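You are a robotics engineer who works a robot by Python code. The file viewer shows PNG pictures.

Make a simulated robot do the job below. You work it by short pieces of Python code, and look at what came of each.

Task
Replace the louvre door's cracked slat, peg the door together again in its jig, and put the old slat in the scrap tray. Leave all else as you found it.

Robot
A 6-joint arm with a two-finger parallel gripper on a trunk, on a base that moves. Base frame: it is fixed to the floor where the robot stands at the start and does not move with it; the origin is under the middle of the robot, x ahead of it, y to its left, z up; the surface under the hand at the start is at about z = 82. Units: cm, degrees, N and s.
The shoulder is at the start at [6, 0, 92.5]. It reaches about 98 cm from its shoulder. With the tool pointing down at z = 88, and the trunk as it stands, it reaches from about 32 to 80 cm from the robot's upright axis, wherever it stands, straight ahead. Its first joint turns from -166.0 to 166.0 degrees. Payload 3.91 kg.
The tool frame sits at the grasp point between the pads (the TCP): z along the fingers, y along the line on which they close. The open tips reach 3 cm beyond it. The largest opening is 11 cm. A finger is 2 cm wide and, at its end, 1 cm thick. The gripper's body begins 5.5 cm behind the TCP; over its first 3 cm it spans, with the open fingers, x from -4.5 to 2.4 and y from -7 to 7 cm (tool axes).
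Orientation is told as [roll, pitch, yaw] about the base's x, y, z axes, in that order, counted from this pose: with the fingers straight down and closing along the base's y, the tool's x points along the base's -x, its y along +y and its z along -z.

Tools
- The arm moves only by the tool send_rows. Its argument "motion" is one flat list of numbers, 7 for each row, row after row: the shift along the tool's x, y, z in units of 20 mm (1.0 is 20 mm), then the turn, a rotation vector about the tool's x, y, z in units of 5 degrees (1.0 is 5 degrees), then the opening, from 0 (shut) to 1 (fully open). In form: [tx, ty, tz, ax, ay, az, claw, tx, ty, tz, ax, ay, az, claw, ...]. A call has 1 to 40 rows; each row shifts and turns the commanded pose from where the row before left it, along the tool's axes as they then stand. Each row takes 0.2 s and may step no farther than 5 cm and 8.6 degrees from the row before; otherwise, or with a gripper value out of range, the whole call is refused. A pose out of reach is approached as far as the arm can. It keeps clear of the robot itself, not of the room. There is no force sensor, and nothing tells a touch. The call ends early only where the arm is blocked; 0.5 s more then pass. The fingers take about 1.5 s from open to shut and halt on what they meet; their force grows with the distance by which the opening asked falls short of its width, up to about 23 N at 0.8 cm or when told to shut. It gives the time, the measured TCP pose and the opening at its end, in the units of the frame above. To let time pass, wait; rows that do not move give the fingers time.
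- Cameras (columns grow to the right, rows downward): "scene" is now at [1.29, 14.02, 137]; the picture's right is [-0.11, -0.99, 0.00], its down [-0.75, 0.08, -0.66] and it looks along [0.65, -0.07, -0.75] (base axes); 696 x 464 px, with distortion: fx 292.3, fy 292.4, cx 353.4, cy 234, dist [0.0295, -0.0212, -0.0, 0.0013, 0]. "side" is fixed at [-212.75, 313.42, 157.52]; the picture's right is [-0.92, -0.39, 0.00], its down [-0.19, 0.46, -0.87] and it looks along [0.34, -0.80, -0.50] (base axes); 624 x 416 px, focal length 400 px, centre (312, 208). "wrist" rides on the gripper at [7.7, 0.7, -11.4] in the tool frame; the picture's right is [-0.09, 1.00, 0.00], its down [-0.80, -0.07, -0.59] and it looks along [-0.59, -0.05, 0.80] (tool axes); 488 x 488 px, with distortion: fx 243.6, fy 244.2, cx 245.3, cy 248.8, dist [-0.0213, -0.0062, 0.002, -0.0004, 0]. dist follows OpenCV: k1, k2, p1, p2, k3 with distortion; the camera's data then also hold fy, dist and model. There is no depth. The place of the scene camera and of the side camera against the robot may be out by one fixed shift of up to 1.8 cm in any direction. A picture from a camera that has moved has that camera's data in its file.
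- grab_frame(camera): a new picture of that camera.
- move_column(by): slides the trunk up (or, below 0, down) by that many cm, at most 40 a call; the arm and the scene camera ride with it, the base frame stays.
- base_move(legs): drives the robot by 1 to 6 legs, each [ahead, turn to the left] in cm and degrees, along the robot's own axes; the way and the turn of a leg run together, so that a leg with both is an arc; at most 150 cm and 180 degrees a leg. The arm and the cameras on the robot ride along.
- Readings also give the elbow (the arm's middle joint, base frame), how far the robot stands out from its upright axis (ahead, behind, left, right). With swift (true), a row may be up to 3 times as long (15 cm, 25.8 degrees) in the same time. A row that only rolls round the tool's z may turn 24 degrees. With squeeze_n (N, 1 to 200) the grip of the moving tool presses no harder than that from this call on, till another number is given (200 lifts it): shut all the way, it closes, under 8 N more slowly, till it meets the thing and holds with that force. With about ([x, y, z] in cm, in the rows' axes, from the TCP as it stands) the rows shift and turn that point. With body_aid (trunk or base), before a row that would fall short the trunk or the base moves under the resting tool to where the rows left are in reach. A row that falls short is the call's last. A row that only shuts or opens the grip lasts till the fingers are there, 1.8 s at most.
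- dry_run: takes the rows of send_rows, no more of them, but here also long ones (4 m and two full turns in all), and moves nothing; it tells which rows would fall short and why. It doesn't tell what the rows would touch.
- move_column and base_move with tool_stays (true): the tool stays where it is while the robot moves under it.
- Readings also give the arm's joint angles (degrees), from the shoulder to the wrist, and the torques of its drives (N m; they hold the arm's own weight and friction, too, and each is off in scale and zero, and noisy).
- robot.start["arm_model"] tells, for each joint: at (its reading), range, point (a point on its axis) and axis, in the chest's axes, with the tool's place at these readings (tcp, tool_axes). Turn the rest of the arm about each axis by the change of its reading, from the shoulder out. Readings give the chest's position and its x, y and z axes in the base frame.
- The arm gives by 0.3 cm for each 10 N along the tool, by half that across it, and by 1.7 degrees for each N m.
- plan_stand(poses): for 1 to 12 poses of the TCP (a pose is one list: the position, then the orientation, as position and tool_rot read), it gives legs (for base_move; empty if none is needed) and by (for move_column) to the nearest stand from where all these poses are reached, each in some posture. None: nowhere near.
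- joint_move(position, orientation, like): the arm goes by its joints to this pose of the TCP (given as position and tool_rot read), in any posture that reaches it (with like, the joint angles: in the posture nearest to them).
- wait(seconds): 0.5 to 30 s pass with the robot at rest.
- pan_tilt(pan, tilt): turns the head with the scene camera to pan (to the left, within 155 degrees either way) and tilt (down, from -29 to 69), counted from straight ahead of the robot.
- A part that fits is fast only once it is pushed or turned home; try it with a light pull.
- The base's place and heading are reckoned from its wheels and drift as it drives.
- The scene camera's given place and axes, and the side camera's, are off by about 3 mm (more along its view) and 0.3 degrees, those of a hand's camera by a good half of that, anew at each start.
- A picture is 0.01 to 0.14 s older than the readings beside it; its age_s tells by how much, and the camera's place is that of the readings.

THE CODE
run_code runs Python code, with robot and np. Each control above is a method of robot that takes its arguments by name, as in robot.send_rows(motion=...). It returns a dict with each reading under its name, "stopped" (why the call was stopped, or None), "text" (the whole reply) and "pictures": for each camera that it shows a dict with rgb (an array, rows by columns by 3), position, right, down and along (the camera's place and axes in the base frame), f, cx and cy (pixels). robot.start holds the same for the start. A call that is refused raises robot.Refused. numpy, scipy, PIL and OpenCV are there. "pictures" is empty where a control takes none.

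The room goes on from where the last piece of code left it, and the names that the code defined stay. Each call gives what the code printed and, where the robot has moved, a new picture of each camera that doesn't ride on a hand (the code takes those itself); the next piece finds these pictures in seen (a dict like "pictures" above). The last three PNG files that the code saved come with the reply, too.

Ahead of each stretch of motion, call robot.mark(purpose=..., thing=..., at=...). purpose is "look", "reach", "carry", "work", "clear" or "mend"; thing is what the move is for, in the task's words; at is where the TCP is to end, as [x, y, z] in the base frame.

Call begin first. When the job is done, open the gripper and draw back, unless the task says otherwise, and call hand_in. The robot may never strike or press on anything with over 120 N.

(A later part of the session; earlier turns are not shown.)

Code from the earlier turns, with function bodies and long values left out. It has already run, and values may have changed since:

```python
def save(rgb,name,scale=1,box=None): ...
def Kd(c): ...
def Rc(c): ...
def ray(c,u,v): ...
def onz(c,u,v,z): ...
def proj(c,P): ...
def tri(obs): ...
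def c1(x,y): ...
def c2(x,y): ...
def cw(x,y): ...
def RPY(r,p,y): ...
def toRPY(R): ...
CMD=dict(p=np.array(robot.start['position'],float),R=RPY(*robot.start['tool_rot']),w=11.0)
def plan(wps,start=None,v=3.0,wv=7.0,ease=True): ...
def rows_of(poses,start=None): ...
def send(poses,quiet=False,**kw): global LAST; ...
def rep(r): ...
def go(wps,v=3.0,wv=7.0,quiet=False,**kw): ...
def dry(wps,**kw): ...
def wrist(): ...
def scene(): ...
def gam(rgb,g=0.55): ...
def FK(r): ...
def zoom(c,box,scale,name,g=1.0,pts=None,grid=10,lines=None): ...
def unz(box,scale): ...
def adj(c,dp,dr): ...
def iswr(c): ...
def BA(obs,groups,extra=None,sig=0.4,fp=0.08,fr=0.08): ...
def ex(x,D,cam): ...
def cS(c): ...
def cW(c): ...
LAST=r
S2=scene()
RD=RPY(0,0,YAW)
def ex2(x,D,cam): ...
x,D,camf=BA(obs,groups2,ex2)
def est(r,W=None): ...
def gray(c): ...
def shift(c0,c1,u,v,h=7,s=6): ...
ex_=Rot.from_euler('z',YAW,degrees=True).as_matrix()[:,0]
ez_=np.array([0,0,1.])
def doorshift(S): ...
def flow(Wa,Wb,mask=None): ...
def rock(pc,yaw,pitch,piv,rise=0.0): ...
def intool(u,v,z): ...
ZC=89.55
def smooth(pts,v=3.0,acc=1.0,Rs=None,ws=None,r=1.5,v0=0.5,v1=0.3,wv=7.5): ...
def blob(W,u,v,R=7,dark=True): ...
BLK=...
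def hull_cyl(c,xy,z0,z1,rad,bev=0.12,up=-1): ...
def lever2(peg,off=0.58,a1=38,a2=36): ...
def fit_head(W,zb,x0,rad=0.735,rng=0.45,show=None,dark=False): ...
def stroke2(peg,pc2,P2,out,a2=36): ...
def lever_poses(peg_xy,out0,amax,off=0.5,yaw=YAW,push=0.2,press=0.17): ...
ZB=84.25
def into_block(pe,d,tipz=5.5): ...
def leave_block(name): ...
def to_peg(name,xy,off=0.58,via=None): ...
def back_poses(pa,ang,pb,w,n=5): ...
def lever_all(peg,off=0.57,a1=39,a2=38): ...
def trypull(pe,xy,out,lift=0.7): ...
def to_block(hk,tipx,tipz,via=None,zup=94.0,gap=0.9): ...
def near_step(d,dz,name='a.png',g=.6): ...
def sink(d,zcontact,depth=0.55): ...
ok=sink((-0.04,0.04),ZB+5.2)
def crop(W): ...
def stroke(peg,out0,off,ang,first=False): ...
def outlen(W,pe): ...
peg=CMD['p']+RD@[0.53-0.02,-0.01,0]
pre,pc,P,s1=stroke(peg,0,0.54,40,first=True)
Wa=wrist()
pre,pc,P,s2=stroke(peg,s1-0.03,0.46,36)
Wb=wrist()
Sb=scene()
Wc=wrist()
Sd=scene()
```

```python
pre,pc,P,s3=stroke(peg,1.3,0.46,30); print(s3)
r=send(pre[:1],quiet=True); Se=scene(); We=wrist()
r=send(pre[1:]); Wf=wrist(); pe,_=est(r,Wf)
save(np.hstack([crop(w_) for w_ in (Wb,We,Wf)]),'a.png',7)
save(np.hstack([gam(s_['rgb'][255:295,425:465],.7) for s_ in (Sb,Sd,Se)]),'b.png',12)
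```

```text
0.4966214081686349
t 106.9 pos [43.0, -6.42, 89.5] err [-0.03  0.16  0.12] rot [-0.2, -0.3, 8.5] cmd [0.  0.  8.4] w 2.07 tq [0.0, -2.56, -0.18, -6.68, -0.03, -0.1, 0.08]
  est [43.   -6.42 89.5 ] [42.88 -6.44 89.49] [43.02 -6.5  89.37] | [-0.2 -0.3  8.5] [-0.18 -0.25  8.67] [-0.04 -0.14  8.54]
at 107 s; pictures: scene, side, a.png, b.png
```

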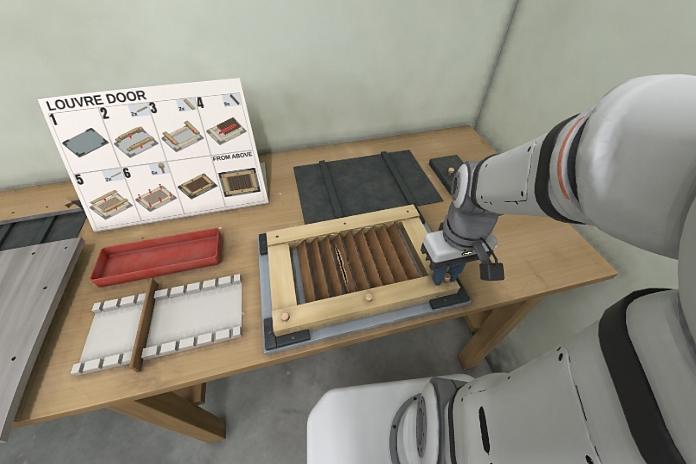

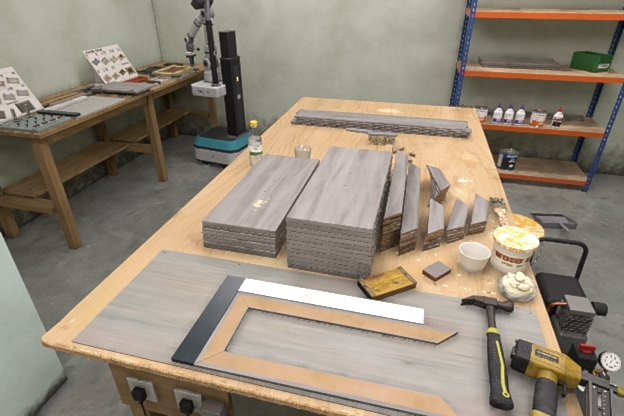

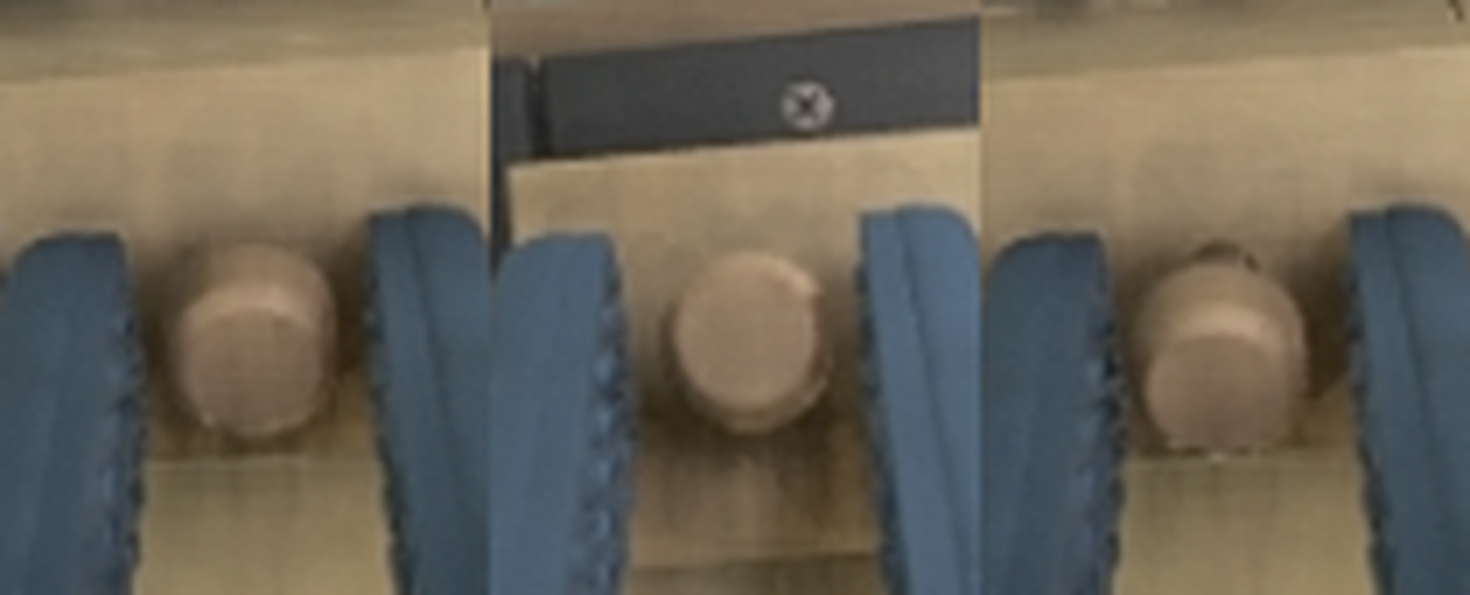

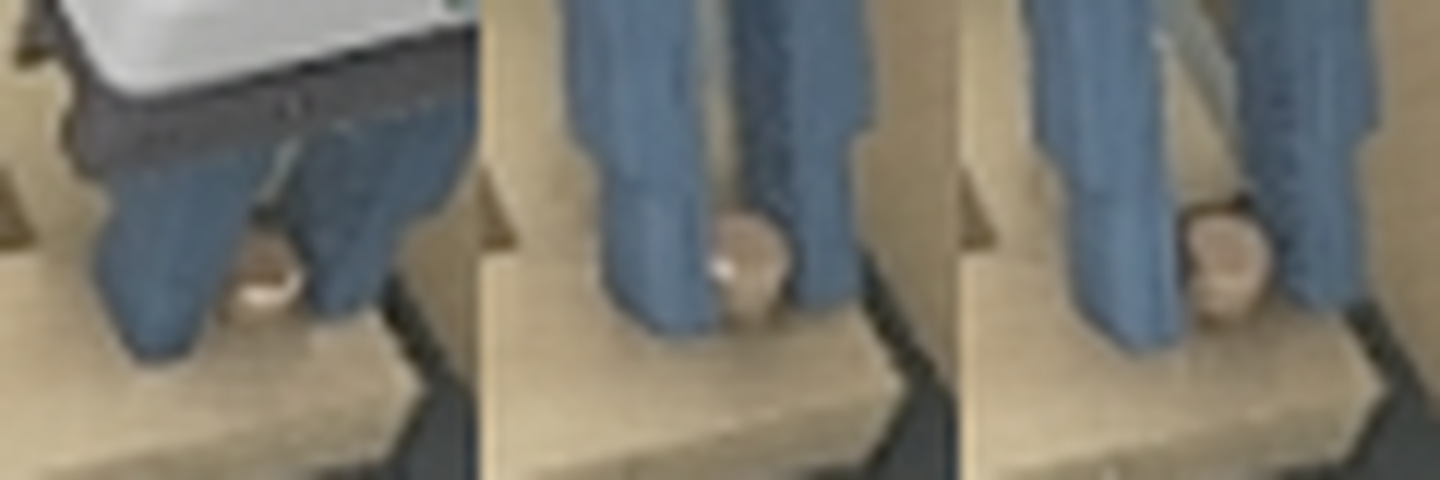

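```python
def finish_stroke(peg,out0,off=0.48,ang=32):
    pc,P,s=lever_poses(peg,out0,ang,off=off)
    up=np.array([peg[0],peg[1],ZC+1.4])
    r=send([(pc,RD,0)]+P+[(P[-1][0],P[-1][1],2.2)]+back_poses(P[-1][0],ang,up,2.2))
    W=wrist(); pe,_=est(r,W)
    zoom(W,(215,175,275,245),14,'a.png',g=.8,grid=5)
    return W,pe
Wa,pe=finish_stroke(peg,1.2,off=0.46,ang=33)
```

```text
t 110.7 pos [42.6, -6.58, 91.04] err [0.03 0.07 0.09] rot [-0.2, 0.0, 8.3] cmd [0.  0.  8.4] w 2.2 tq [0.16, -2.94, -0.28, -8.62, 0.05, -0.08, 0.05]
  est [42.6  -6.58 91.04] [42.48 -6.52 90.93] [42.5  -6.75 90.99] | [-0.2  0.   8.3] [-0.11 -0.07  8.46] [-0.04 -0.06  8.27]
at 111 s; pictures: scene, side, a.png
```

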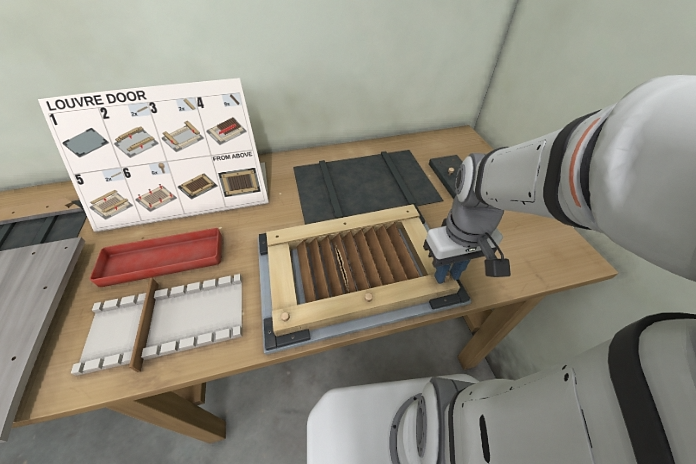

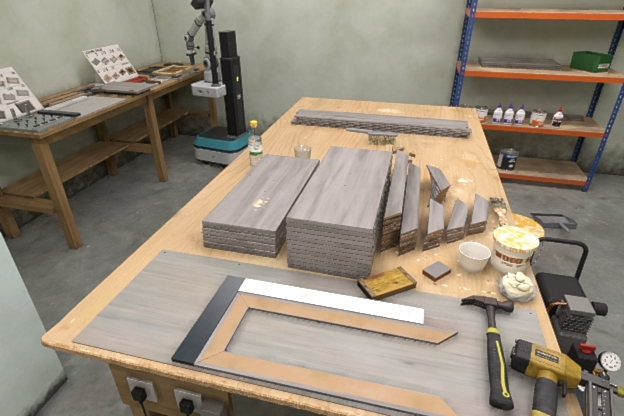

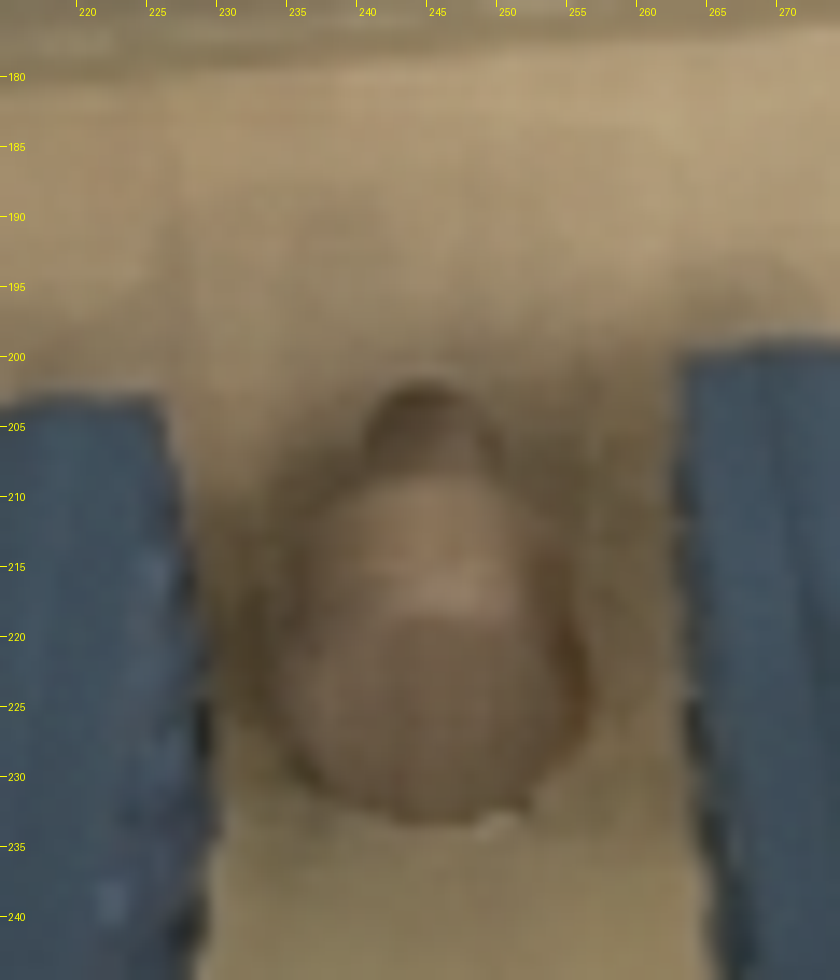

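```python
hx=intool(245.3,206.4,pe[2]-86.5); print(hx, pe+RD@hx)
robot.mark(purpose='carry',thing='near right peg',at=[79.3,-24.6,88.1])
pg,Wb,p2=trypull(pe,(hx[0],hx[1]),1.65,lift=0.75)
```

```text
[-0.12 -0.05  4.49] [42.65 -6.65 86.5 ]
t 112.0 pos [42.93, -6.58, 91.77] err [0.24 0.1  0.07] rot [-0.1, 0.1, 8.4] cmd [0.  0.  8.4] w 1.36 tq [-0.32, -4.29, -0.2, -10.09, 0.32, -0.15, 0.09]
  est [42.93 -6.58 91.77] [42.81 -6.48 91.66] [42.79 -6.62 91.72] | [-0.1  0.1  8.4] [-0.22  0.09  8.49] [-0.16  0.21  8.37]
at 112 s; pictures: scene, side, a.png
```

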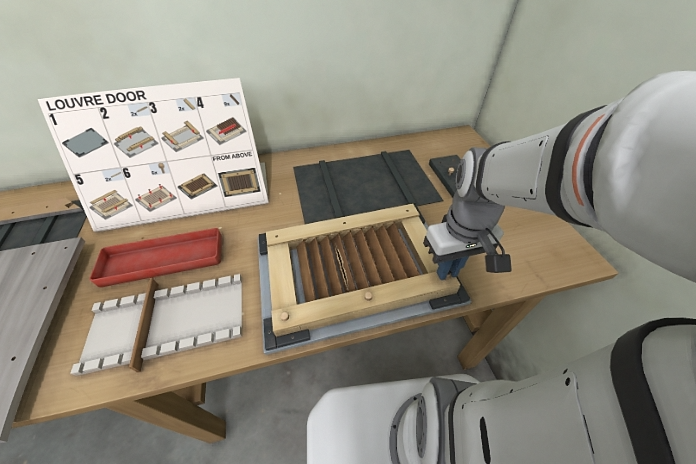

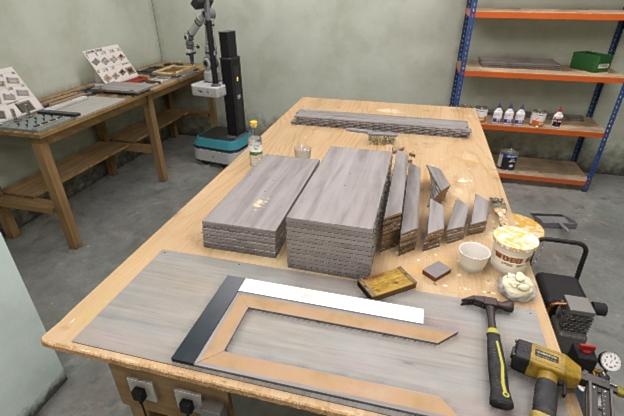

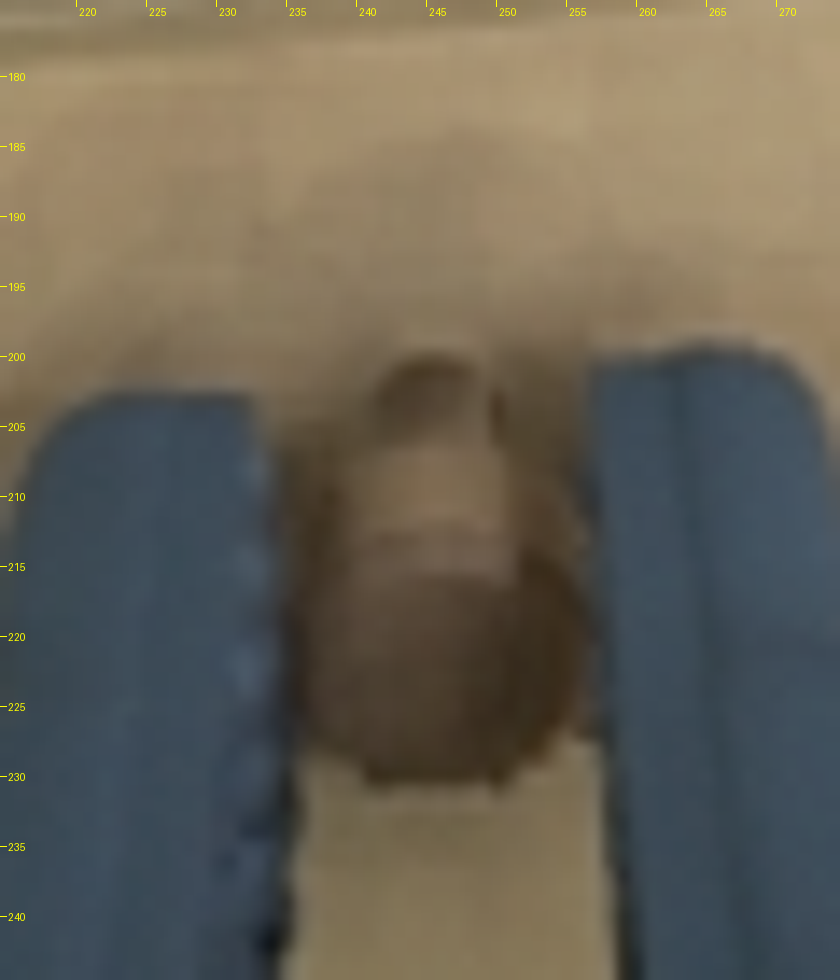

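```python
robot.mark(purpose='work',thing='near right peg',at=[42.65,-6.65,91.2])
peg=pg-0.05*ex_
pc,P,s=lever_poses(peg,1.7,26,off=0.48); print(s)
r=send([(pg+0.35*ez_-0.05*ex_,RD,0),(pg-0.05*ex_,RD,0),(pg-0.05*ex_,RD,2.1),(pc+0.8*ez_-0.25*ex_,RD,2.1),(pc+0.3*ez_,RD,2.1),(pc,RD,2.1)])
def finish_stroke(peg,out0,off=0.48,ang=32,zup=1.65):
    pc,P,s=lever_poses(peg,out0,ang,off=off)
    up=np.array([peg[0],peg[1],ZC+zup])
    r=send([(pc,RD,0)]+P+[(P[-1][0],P[-1][1],2.2)]+back_poses(P[-1][0],ang,up,2.2,n=int(np.ceil(ang/7.5))))
    W=wrist(); pe,_=est(r,W)
    zoom(W,(215,175,275,245),14,'a.png',g=.7,grid=5)
    return W,pe
Wa,pe=finish_stroke(peg,1.7,off=0.48,ang=26); doorshift(scene())
```

```text
0.43019007683147126
t 113.7 pos [43.12, -6.43, 89.51] err [0.   0.19 0.13] rot [-0.1, 0.0, 8.4] cmd [0.  0.  8.4] w 2.06 tq [0.47, -3.52, -0.25, -7.89, 0.11, -0.03, 0.0]
t 116.5 pos [42.82, -6.69, 91.18] err [ 0.18 -0.   -0.02] rot [-0.4, -0.2, 8.1] cmd [0.  0.  8.4] w 2.18 tq [-0.07, -3.3, -0.23, -8.53, -0.19, -0.04, 0.07]
  est [42.82 -6.69 91.18] [42.73 -6.59 91.19] [42.67 -6.74 91.11] | [-0.4 -0.2  8.1] [-0.37 -0.29  8.29] [-0.27 -0.08  8.24]
NL [0.12 0.12] 0.97 | NM [0.25 0.12] 0.94 | FL [-1.   -0.12] 0.67 | FR [ 0.12 -0.88] 0.9 |
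at 117 s; pictures: scene, side, a.png
```

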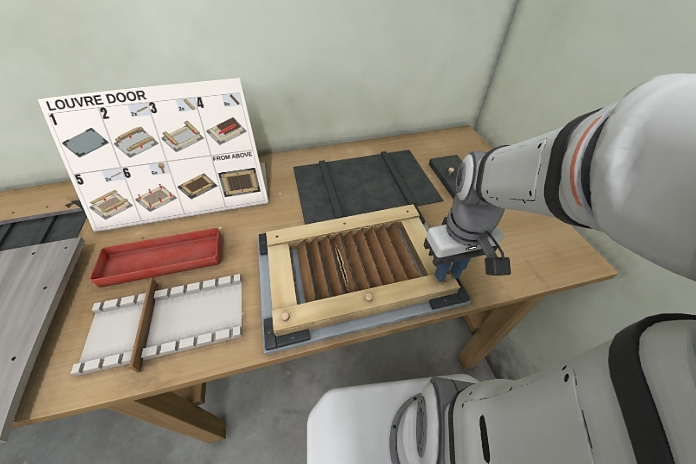

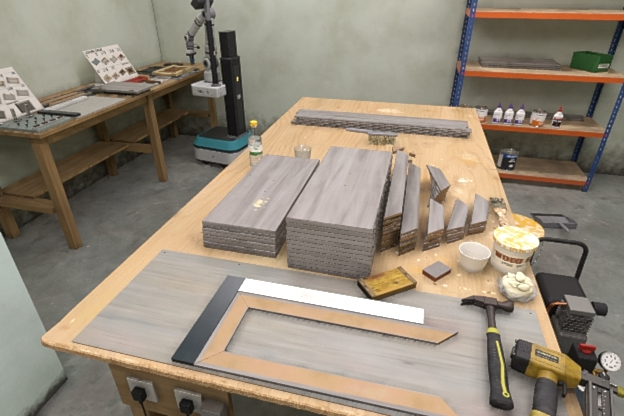

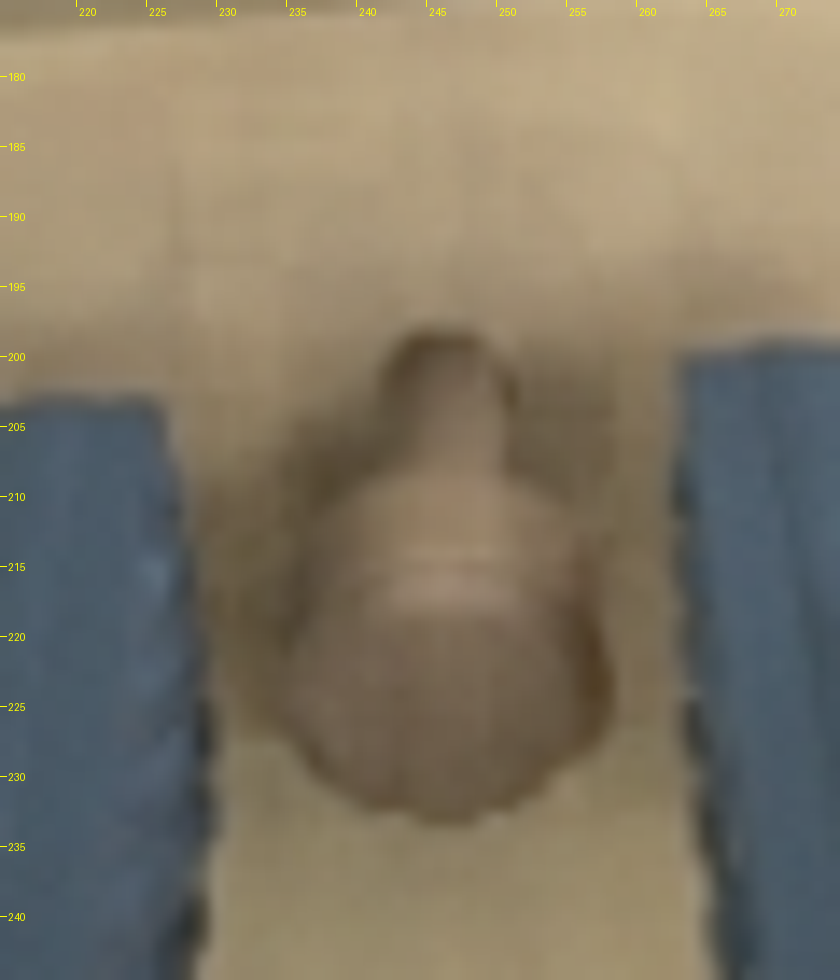

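```python
hx=intool(246.5,202.5,pe[2]-86.5); print(hx, pe+RD@hx)
robot.mark(purpose='carry',thing='near right peg',at=[79.3,-24.6,88.1])
pg,Wb,p2=trypull(pe,(hx[0],hx[1]),1.95,lift=0.75)
```

```text
[0.09 0.05 4.66] [42.64 -6.63 86.5 ]
t 117.9 pos [42.62, -6.58, 92.17] err [0.08 0.07 0.17] rot [-0.4, -0.2, 8.1] cmd [0.  0.  8.4] w 1.37 tq [0.33, -3.2, -0.18, -8.96, -0.04, 0.0, 0.06]
  est [42.62 -6.58 92.17] [42.61 -6.57 92.17] [42.63 -6.69 92.13] | [-0.4 -0.2  8.1] [-0.37 -0.28  8.28] [-0.33 -0.06  8.25]
at 118 s; pictures: scene, side, a.png
```

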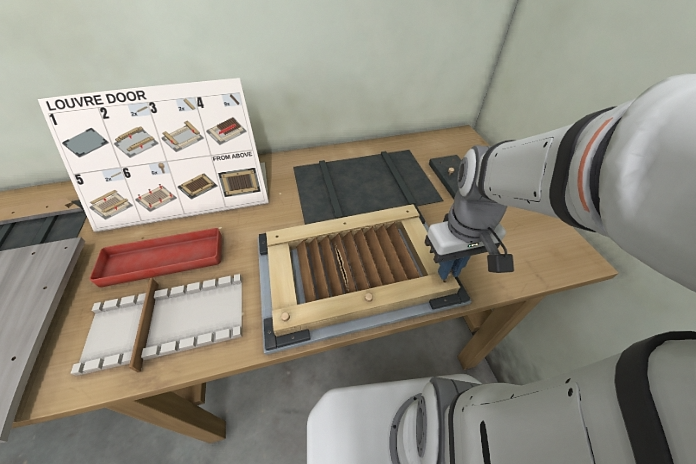

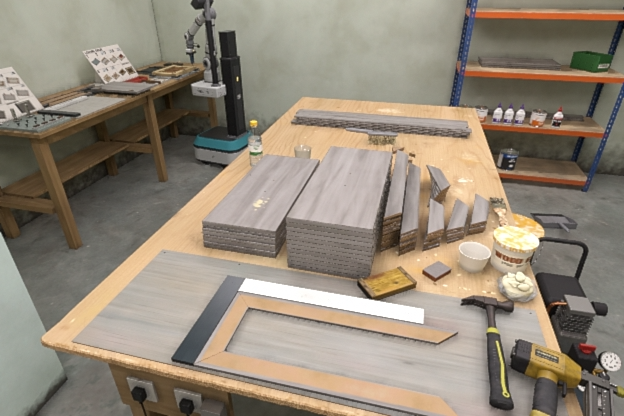

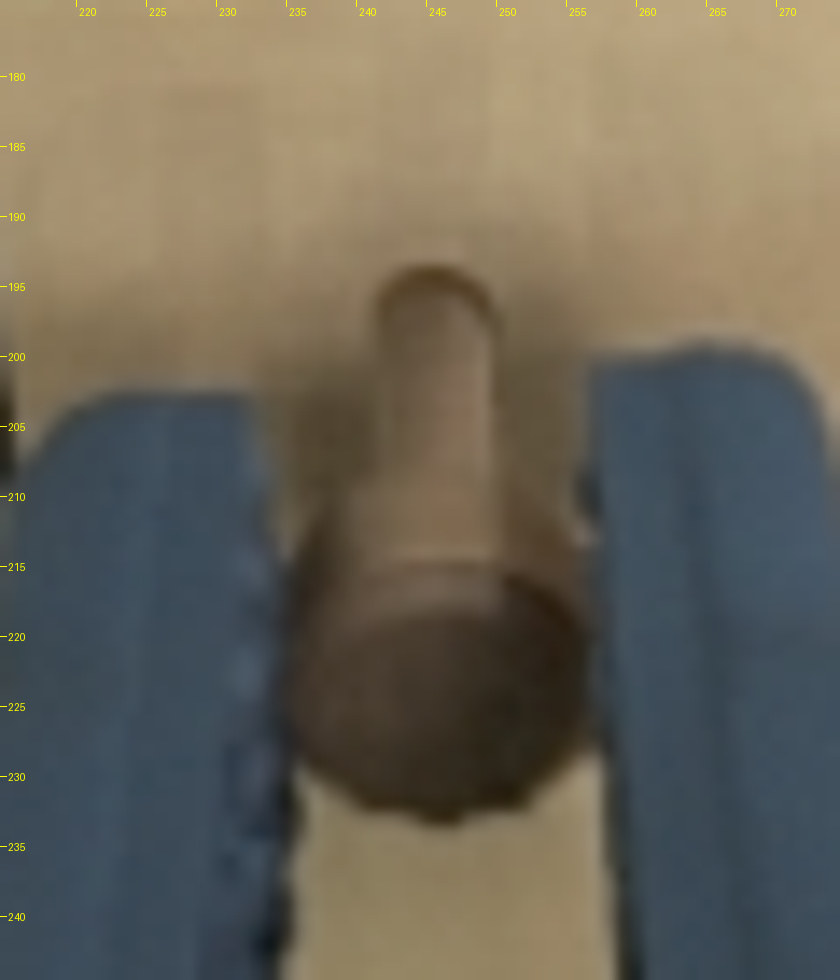

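```python
for k in ('h4','h5','h6'): BLK[k]=BLK[k]+[-0.1,-0.05]
W,pe,hx=to_block('h4',0.03,5.42,gap=0.75)
```

```text
t 121.4 pos [79.32, -24.5, 90.9] err [0.09 0.19 0.38] rot [-0.4, -0.1, 8.1] cmd [0.  0.  8.4] w 1.37 tq [0.31, -18.7, -0.3, -9.91, -0.04, -0.09, 0.07]
  est [ 79.32 -24.5   90.9 ] [ 79.33 -24.53  90.78] [ 79.36 -24.62  90.84] | [-0.4 -0.1  8.1] [-0.4  -0.12  8.29] [-0.24 -0.04  8.2 ]
hole px [244.36 191.73   4.32] tool [ 0.09 -0.11  6.59] base [ 79.26 -24.67  84.25]
at 121 s; pictures: scene, side, a.png
```

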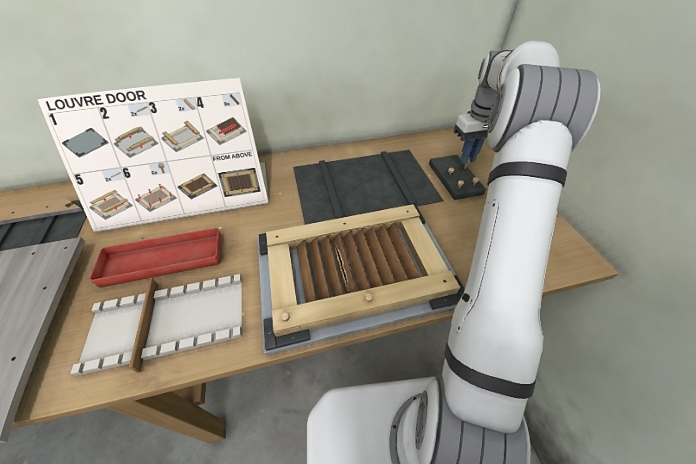

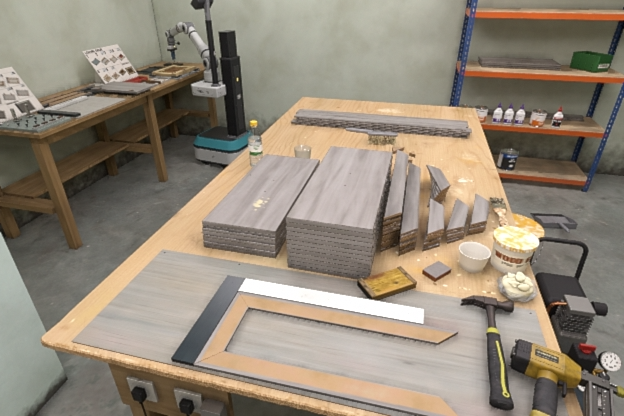

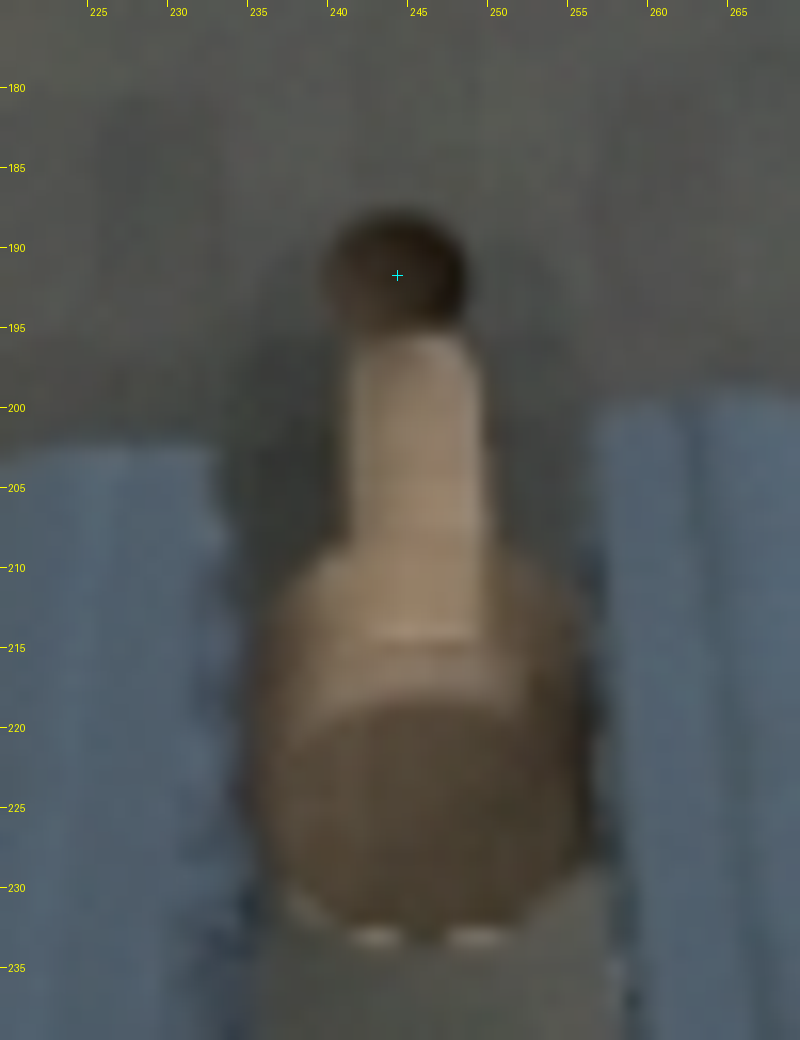

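```python
CMD['p']=pe.copy()
W,pe=near_step((0.06,-0.06),0.7)
```

```text
t 122.2 pos [79.24, -24.66, 89.96] err [-0.05 -0.04 -0.18] rot [-0.3, -0.1, 8.3] cmd [0.  0.  8.4] w 1.37 tq [0.05, -19.39, -0.27, -9.99, -0.09, -0.07, 0.05]
  est [ 79.24 -24.66  89.96] [ 79.31 -24.66  90.04] [ 79.21 -24.84  89.97] | [-0.3 -0.1  8.3] [-0.4  -0.12  8.3 ] [-0.33 -0.02  8.22]
at 122 s; pictures: scene, side, a.png
```

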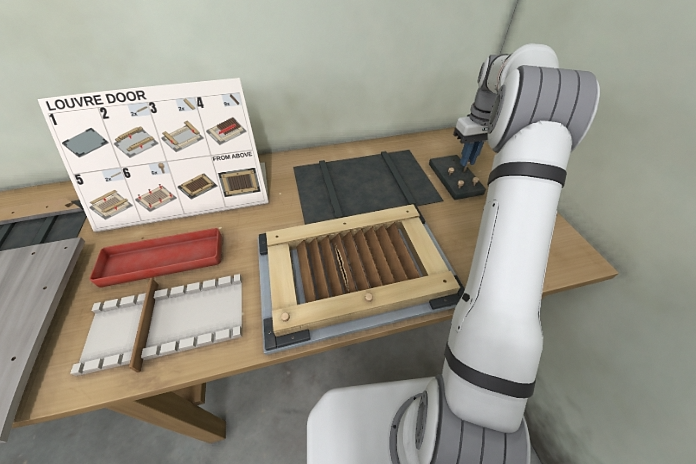

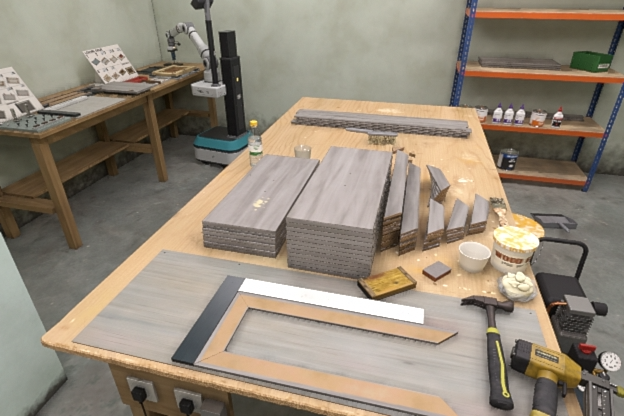

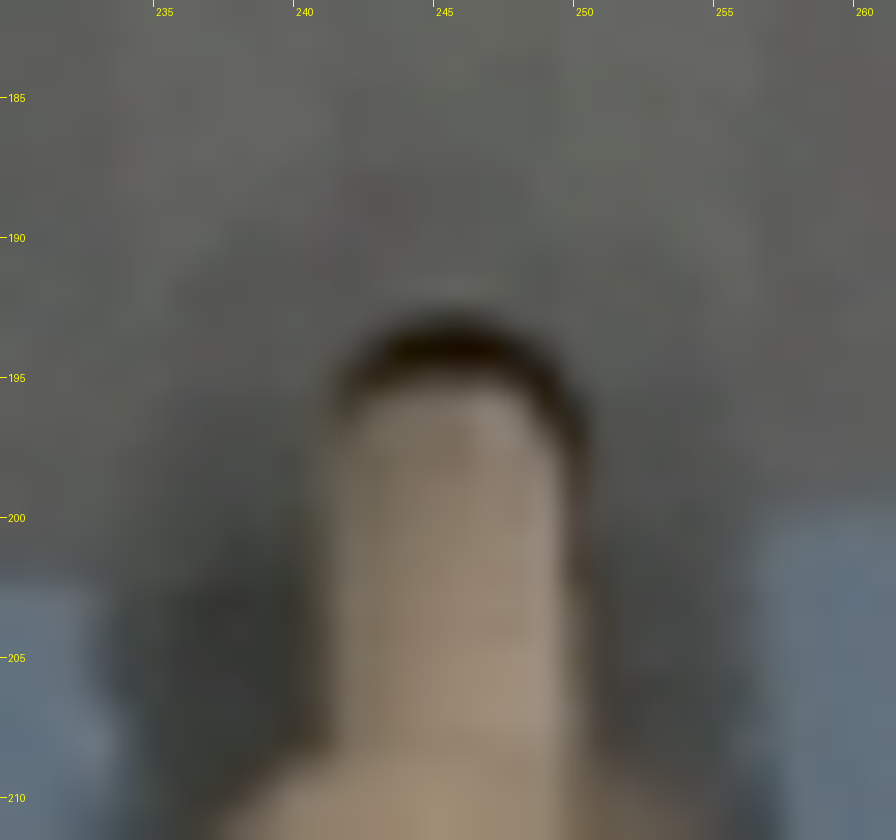

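```python
ok=sink((0,0),ZB+5.42)
if ok:
    go([(CMD['p']-1.0*ez_,RD,0,0.5)])
    leave_block('near right peg')
    W,pe,f=to_peg('near left peg',D['NL']-0.08*ex_,off=0.54)
```

```text
t 123.2 pos [79.19, -24.81, 89.01] err [-0.1  -0.19 -0.11] rot [-0.4, -0.3, 8.3] cmd [0.  0.  8.4] w 1.37 tq [0.92, -19.77, -0.34, -9.14, -0.3, 0.2, 0.06]
  est [ 79.19 -24.81  89.01] [ 79.3  -24.72  89.06] [ 79.28 -24.74  88.93] | [-0.4 -0.3  8.3] [-0.41 -0.34  8.27] [-0.3  -0.15  8.25]
IN -0.6679003653667195
t 123.9 pos [79.46, -24.63, 88.09] err [ 0.17 -0.01 -0.03] rot [-0.3, -0.1, 8.3] cmd [0.  0.  8.4] w 1.37 tq [0.57, -19.15, -0.02, -9.52, -0.21, -0.24, 0.07]
t 129.1 pos [38.45, 24.18, 90.78] err [-0.13 -0.4  -0.42] rot [-0.3, -0.2, 8.2] cmd [0.  0.  8.4] w 2.26 tq [0.49, -6.73, -0.25, -8.26, 0.1, -0.07, 0.02]
  est [38.45 24.18 90.78] [38.35 24.11 90.71] [38.36 23.99 90.67] | [-0.3 -0.2  8.2] [-0.35 -0.06  8.36] [-0.24  0.03  8.25]
(array([0.18, 0.28]), 0.02) base [38.17 24.35 90.72]
at 129 s; pictures: scene, side, b.png, a.png
```

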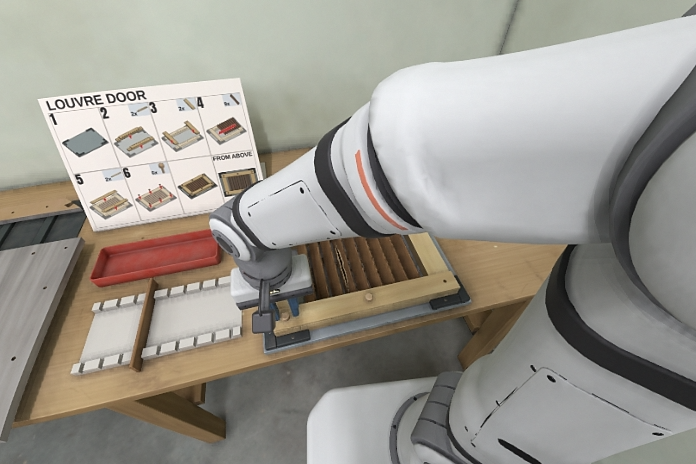

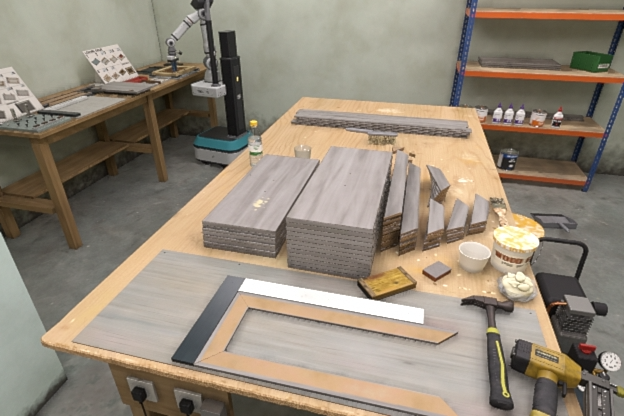

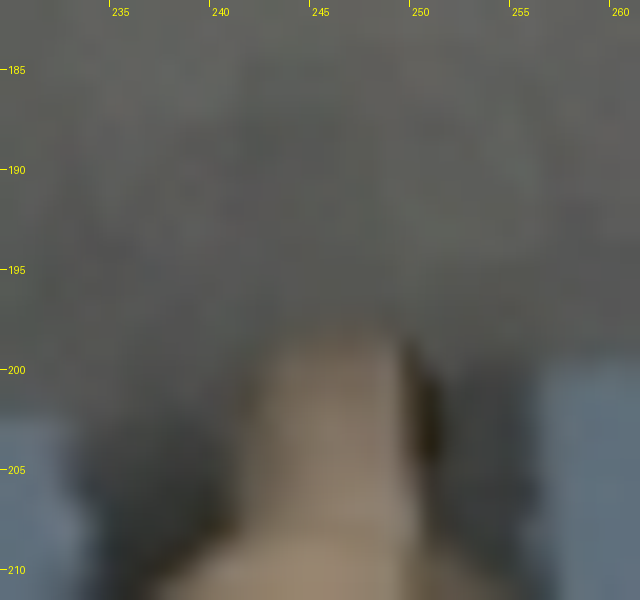

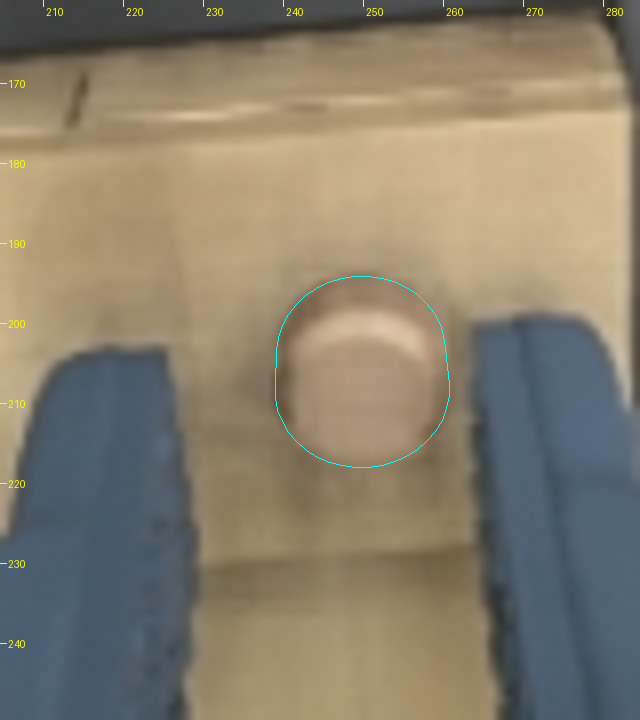

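```python
print(LAST['text'])
W2_=wrist(); print(W['position'],W2_['position'],fit_head(W2_,90.72-86.5,[0.2,0.2]))
```

```text
t: 129.1
position: [38.45, 24.18, 90.78]
tool_rot: [-0.3, -0.2, 8.2]
width: 2.26
joint angles: [-49.4, -3.1, 0.0, 134.1, -0.4, 49.2, 41.3]
joint torques: [0.49, -6.73, -0.25, -8.26, 0.1, -0.07, 0.02]
elbow: [18.77, 1.09, 132.74]
joints allow a turn about the tool's z of: [130.0, -210.0]
trunk travel left (down, up): [-35.0, 26.0]
robot x, y, heading: [11.78, -0.15, -0.2]
stands out: [32.7, 26.0, 30.2, 26.3]
chest position: [11.48, -0.07, 92.47]
chest axes: [[1.0, -0.0013, 0.0], [0.0013, 1.0, 0.0], [0.0, 0.0, 1.0]]
head pan, tilt: [-6.3, 48.8]
[ 30.59  23.62 102.02] [ 30.59  23.62 102.02] (array([0.15, 0.28]), 0.019)
at 129 s; pictures: none, as the robot has not moved
```

```python
def resync(pe,e): CMD['p']=pe.copy(); CMD['R']=RPY(*e)
pe,e=est(LAST,W); resync(pe,e)
peg=pe+RD@[0.17,0.28,0]
def seat(peg,out0,off,first=False):
    pre,pc,P,s=stroke(peg,out0,off,30,first=first)
    r=send(pre); W=wrist(); pe,e=est(r,W)
    f=fit_head(W,pe[2]-86.5-out0,[off,0]); print('  head',f,'z',pe[2])
    return W,pe,f
def rockup(peg,out0,off,ang,dz=0.0):
    pc,P,s=lever_poses(peg,out0,ang,off=off)
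    send([(q+dz*ez_,R,w) for q,R,w in [(pc,RD,0)]+P],quiet=True); return s
robot.mark(purpose='work',thing='near left peg',at=[peg[0],peg[1],91.2])
Wa,pe,f=seat(peg,0,0.56,first=True)
save(crop(Wa),'a.png',8)
```

```text
est [38.45 24.18 90.78] [38.35 24.11 90.71] [38.36 23.99 90.67] | [-0.3 -0.2  8.2] [-0.35 -0.06  8.36] [-0.24  0.03  8.25]
t 130.3 pos [38.81, 24.68, 89.49] err [0.08 0.25 0.11] rot [0.1, -0.1, 8.5] cmd [0.  0.  8.4] w 2.11 tq [0.54, -7.21, -0.13, -8.07, 0.01, -0.08, 0.01]
  est [38.81 24.68 89.49] [38.84 24.68 89.53] [38.85 24.64 89.49] | [ 0.1 -0.1  8.5] [ 0.14 -0.16  8.6 ] [ 0.18 -0.06  8.62]
  head (array([ 0.73, -0.16]), 0.014) z 89.50335959737868
at 130 s; pictures: scene, side, a.png
```

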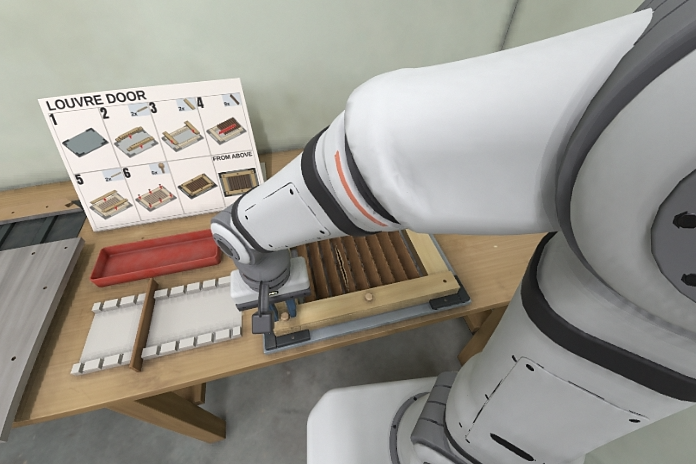

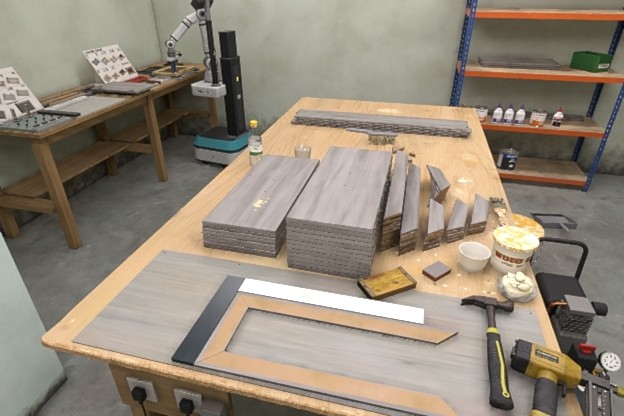

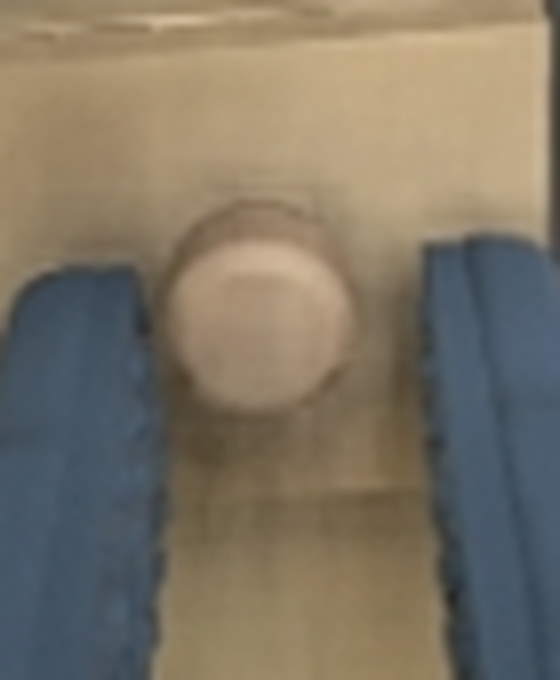

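```python
peg=peg+RD@[0.10,-0.16,0]
s=rockup(peg,0,0.58,42)
Wb,pe,f=seat(peg,0.8,0.58); peg=peg+RD@[np.clip(f[0][0]-0.58,-.1,.1)*0.5,np.clip(f[0][1],-.15,.15),0]
s=rockup(peg,0.8,0.58,40)
Wc,pe,f=seat(peg,1.33,0.58); peg=peg+RD@[np.clip(f[0][0]-0.58,-.1,.1)*0.5,np.clip(f[0][1],-.15,.15),0]
save(np.hstack([crop(w_) for w_ in (Wa,Wb,Wc)]),'b.png',7)
```

```text
t 134.2 pos [38.7, 24.61, 89.62] err [0.02 0.35 0.24] rot [0.4, -0.3, 8.8] cmd [0.  0.  8.4] w 2.05 tq [0.32, -6.99, -0.01, -8.57, 0.21, 0.02, 0.03]
  est [38.7  24.61 89.62] [38.67 24.59 89.51] [38.75 24.51 89.56] | [ 0.4 -0.3  8.8] [ 0.32 -0.26  8.83] [ 0.43 -0.2   8.75]
  head (array([0.61, 0.15]), 0.009) z 89.5635070005681
t 138.3 pos [38.61, 24.89, 89.41] err [-0.03  0.49  0.03] rot [-0.1, -0.4, 8.5] cmd [0.  0.  8.4] w 2.08 tq [0.39, -6.3, -0.33, -7.86, 0.07, -0.15, 0.02]
  est [38.61 24.89 89.41] [38.67 24.71 89.49] [38.7  24.72 89.44] | [-0.1 -0.4  8.5] [-0.09 -0.23  8.51] [ 0.04 -0.17  8.46]
  head (array([0.79, 0.  ]), 0.009) z 89.44815487799453
at 138 s; pictures: scene, side, b.png
```

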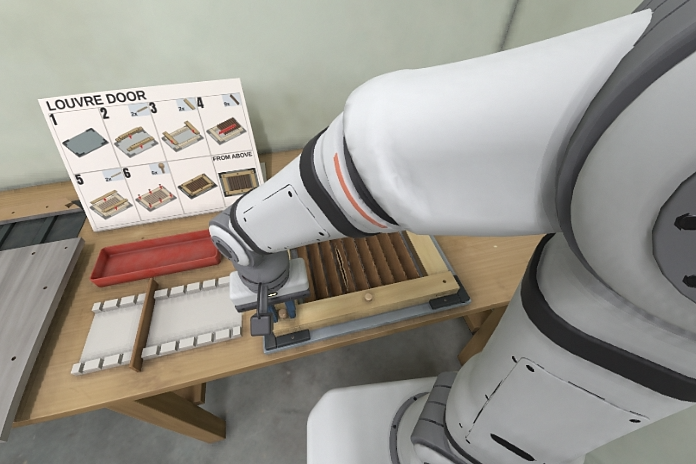

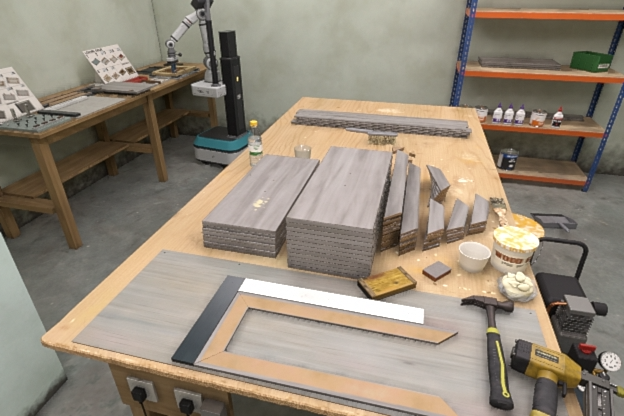

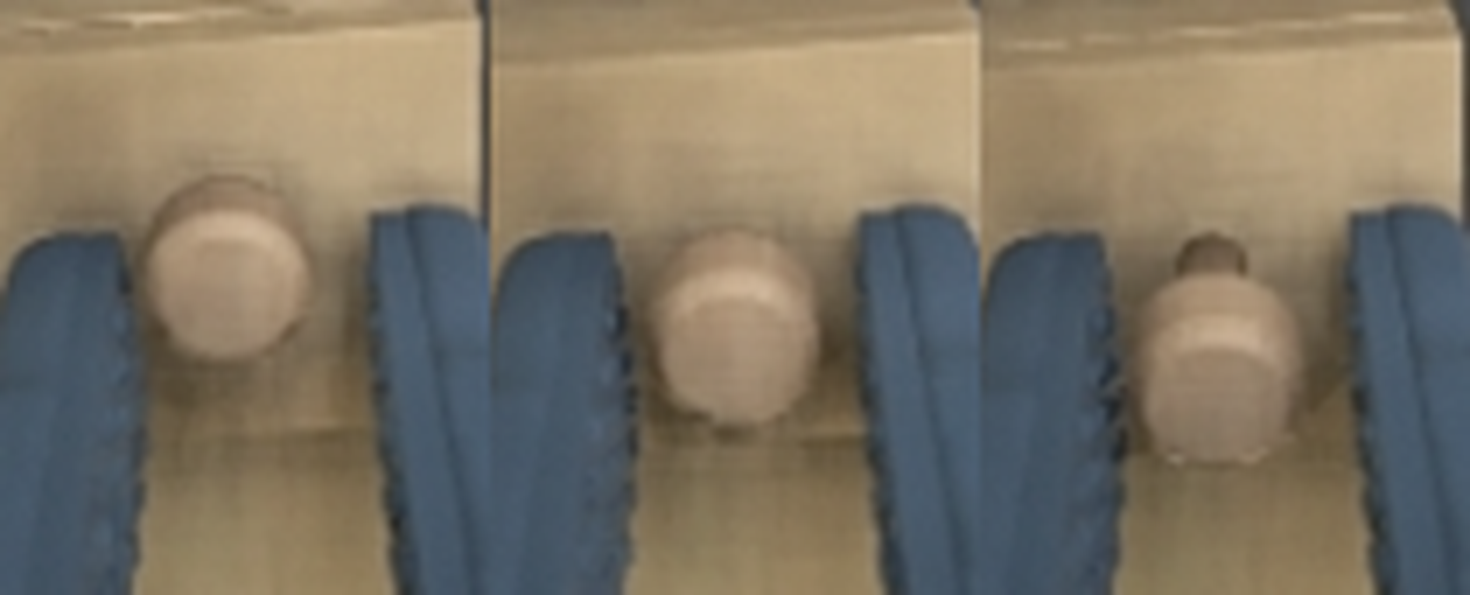

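```python
peg=peg+RD@[-0.05,-0.12,0]
Wa,pe=finish_stroke(peg,1.52,off=0.56,ang=31)
```

```text
t 141.3 pos [38.24, 24.56, 91.29] err [0.16 0.36 0.09] rot [0.3, -0.2, 8.7] cmd [0.  0.  8.4] w 2.19 tq [0.29, -6.81, -0.14, -8.24, -0.02, -0.07, 0.06]
  est [38.24 24.56 91.29] [38.18 24.51 91.32] [38.24 24.47 91.24] | [ 0.3 -0.2  8.7] [ 0.32 -0.13  8.77] [ 0.43 -0.02  8.61]
at 141 s; pictures: scene, side, a.png
```

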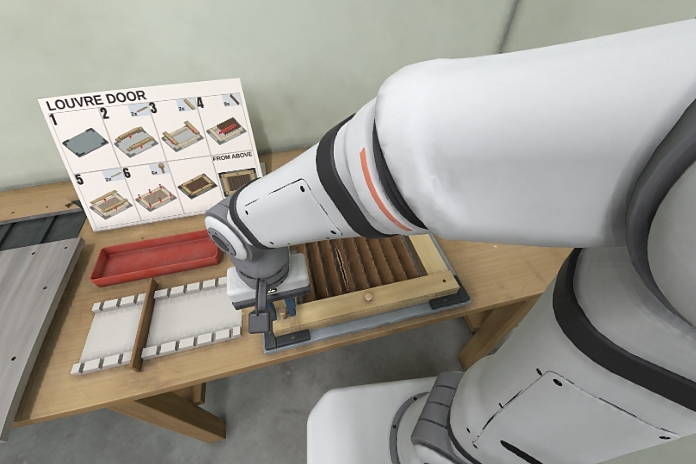

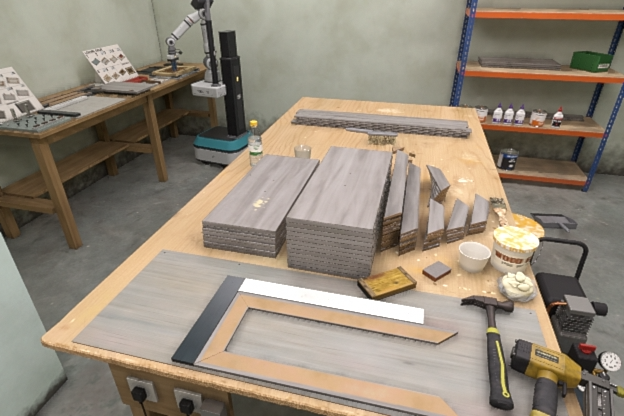

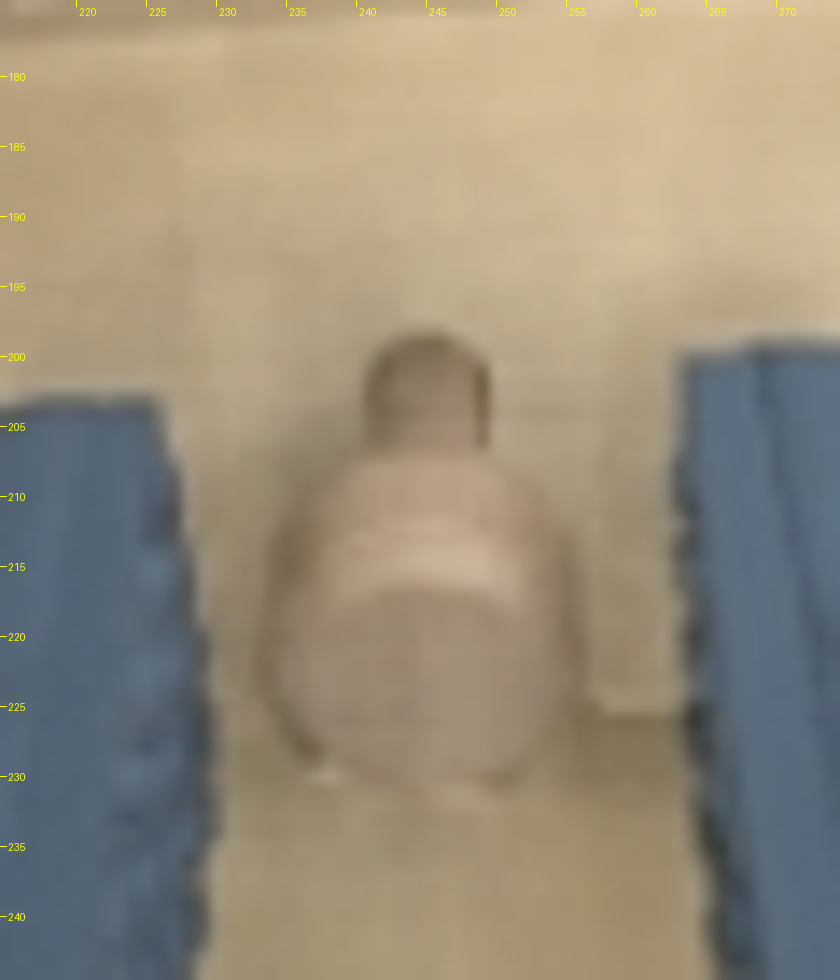

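```python
hx=intool(245.0,202.7,pe[2]-86.5); print(hx, pe+RD@hx)
robot.mark(purpose='carry',thing='near left peg',at=[84.5,-19.4,88.1])
pg,Wb,p2=trypull(pe,(hx[0],hx[1]),1.85,lift=0.75)
```

```text
[ 0.03 -0.06  4.78] [38.2  24.45 86.5 ]
t 142.7 pos [38.14, 24.36, 92.07] err [0.08 0.22 0.17] rot [0.4, -0.1, 8.6] cmd [0.  0.  8.4] w 1.36 tq [0.05, -5.95, -0.58, -8.57, -0.14, -0.02, 0.04]
  est [38.14 24.36 92.07] [38.16 24.36 92.09] [38.18 24.4  92.  ] | [ 0.4 -0.1  8.6] [ 0.45 -0.16  8.71] [0.53 0.07 8.65]
at 143 s; pictures: scene, side, a.png
```

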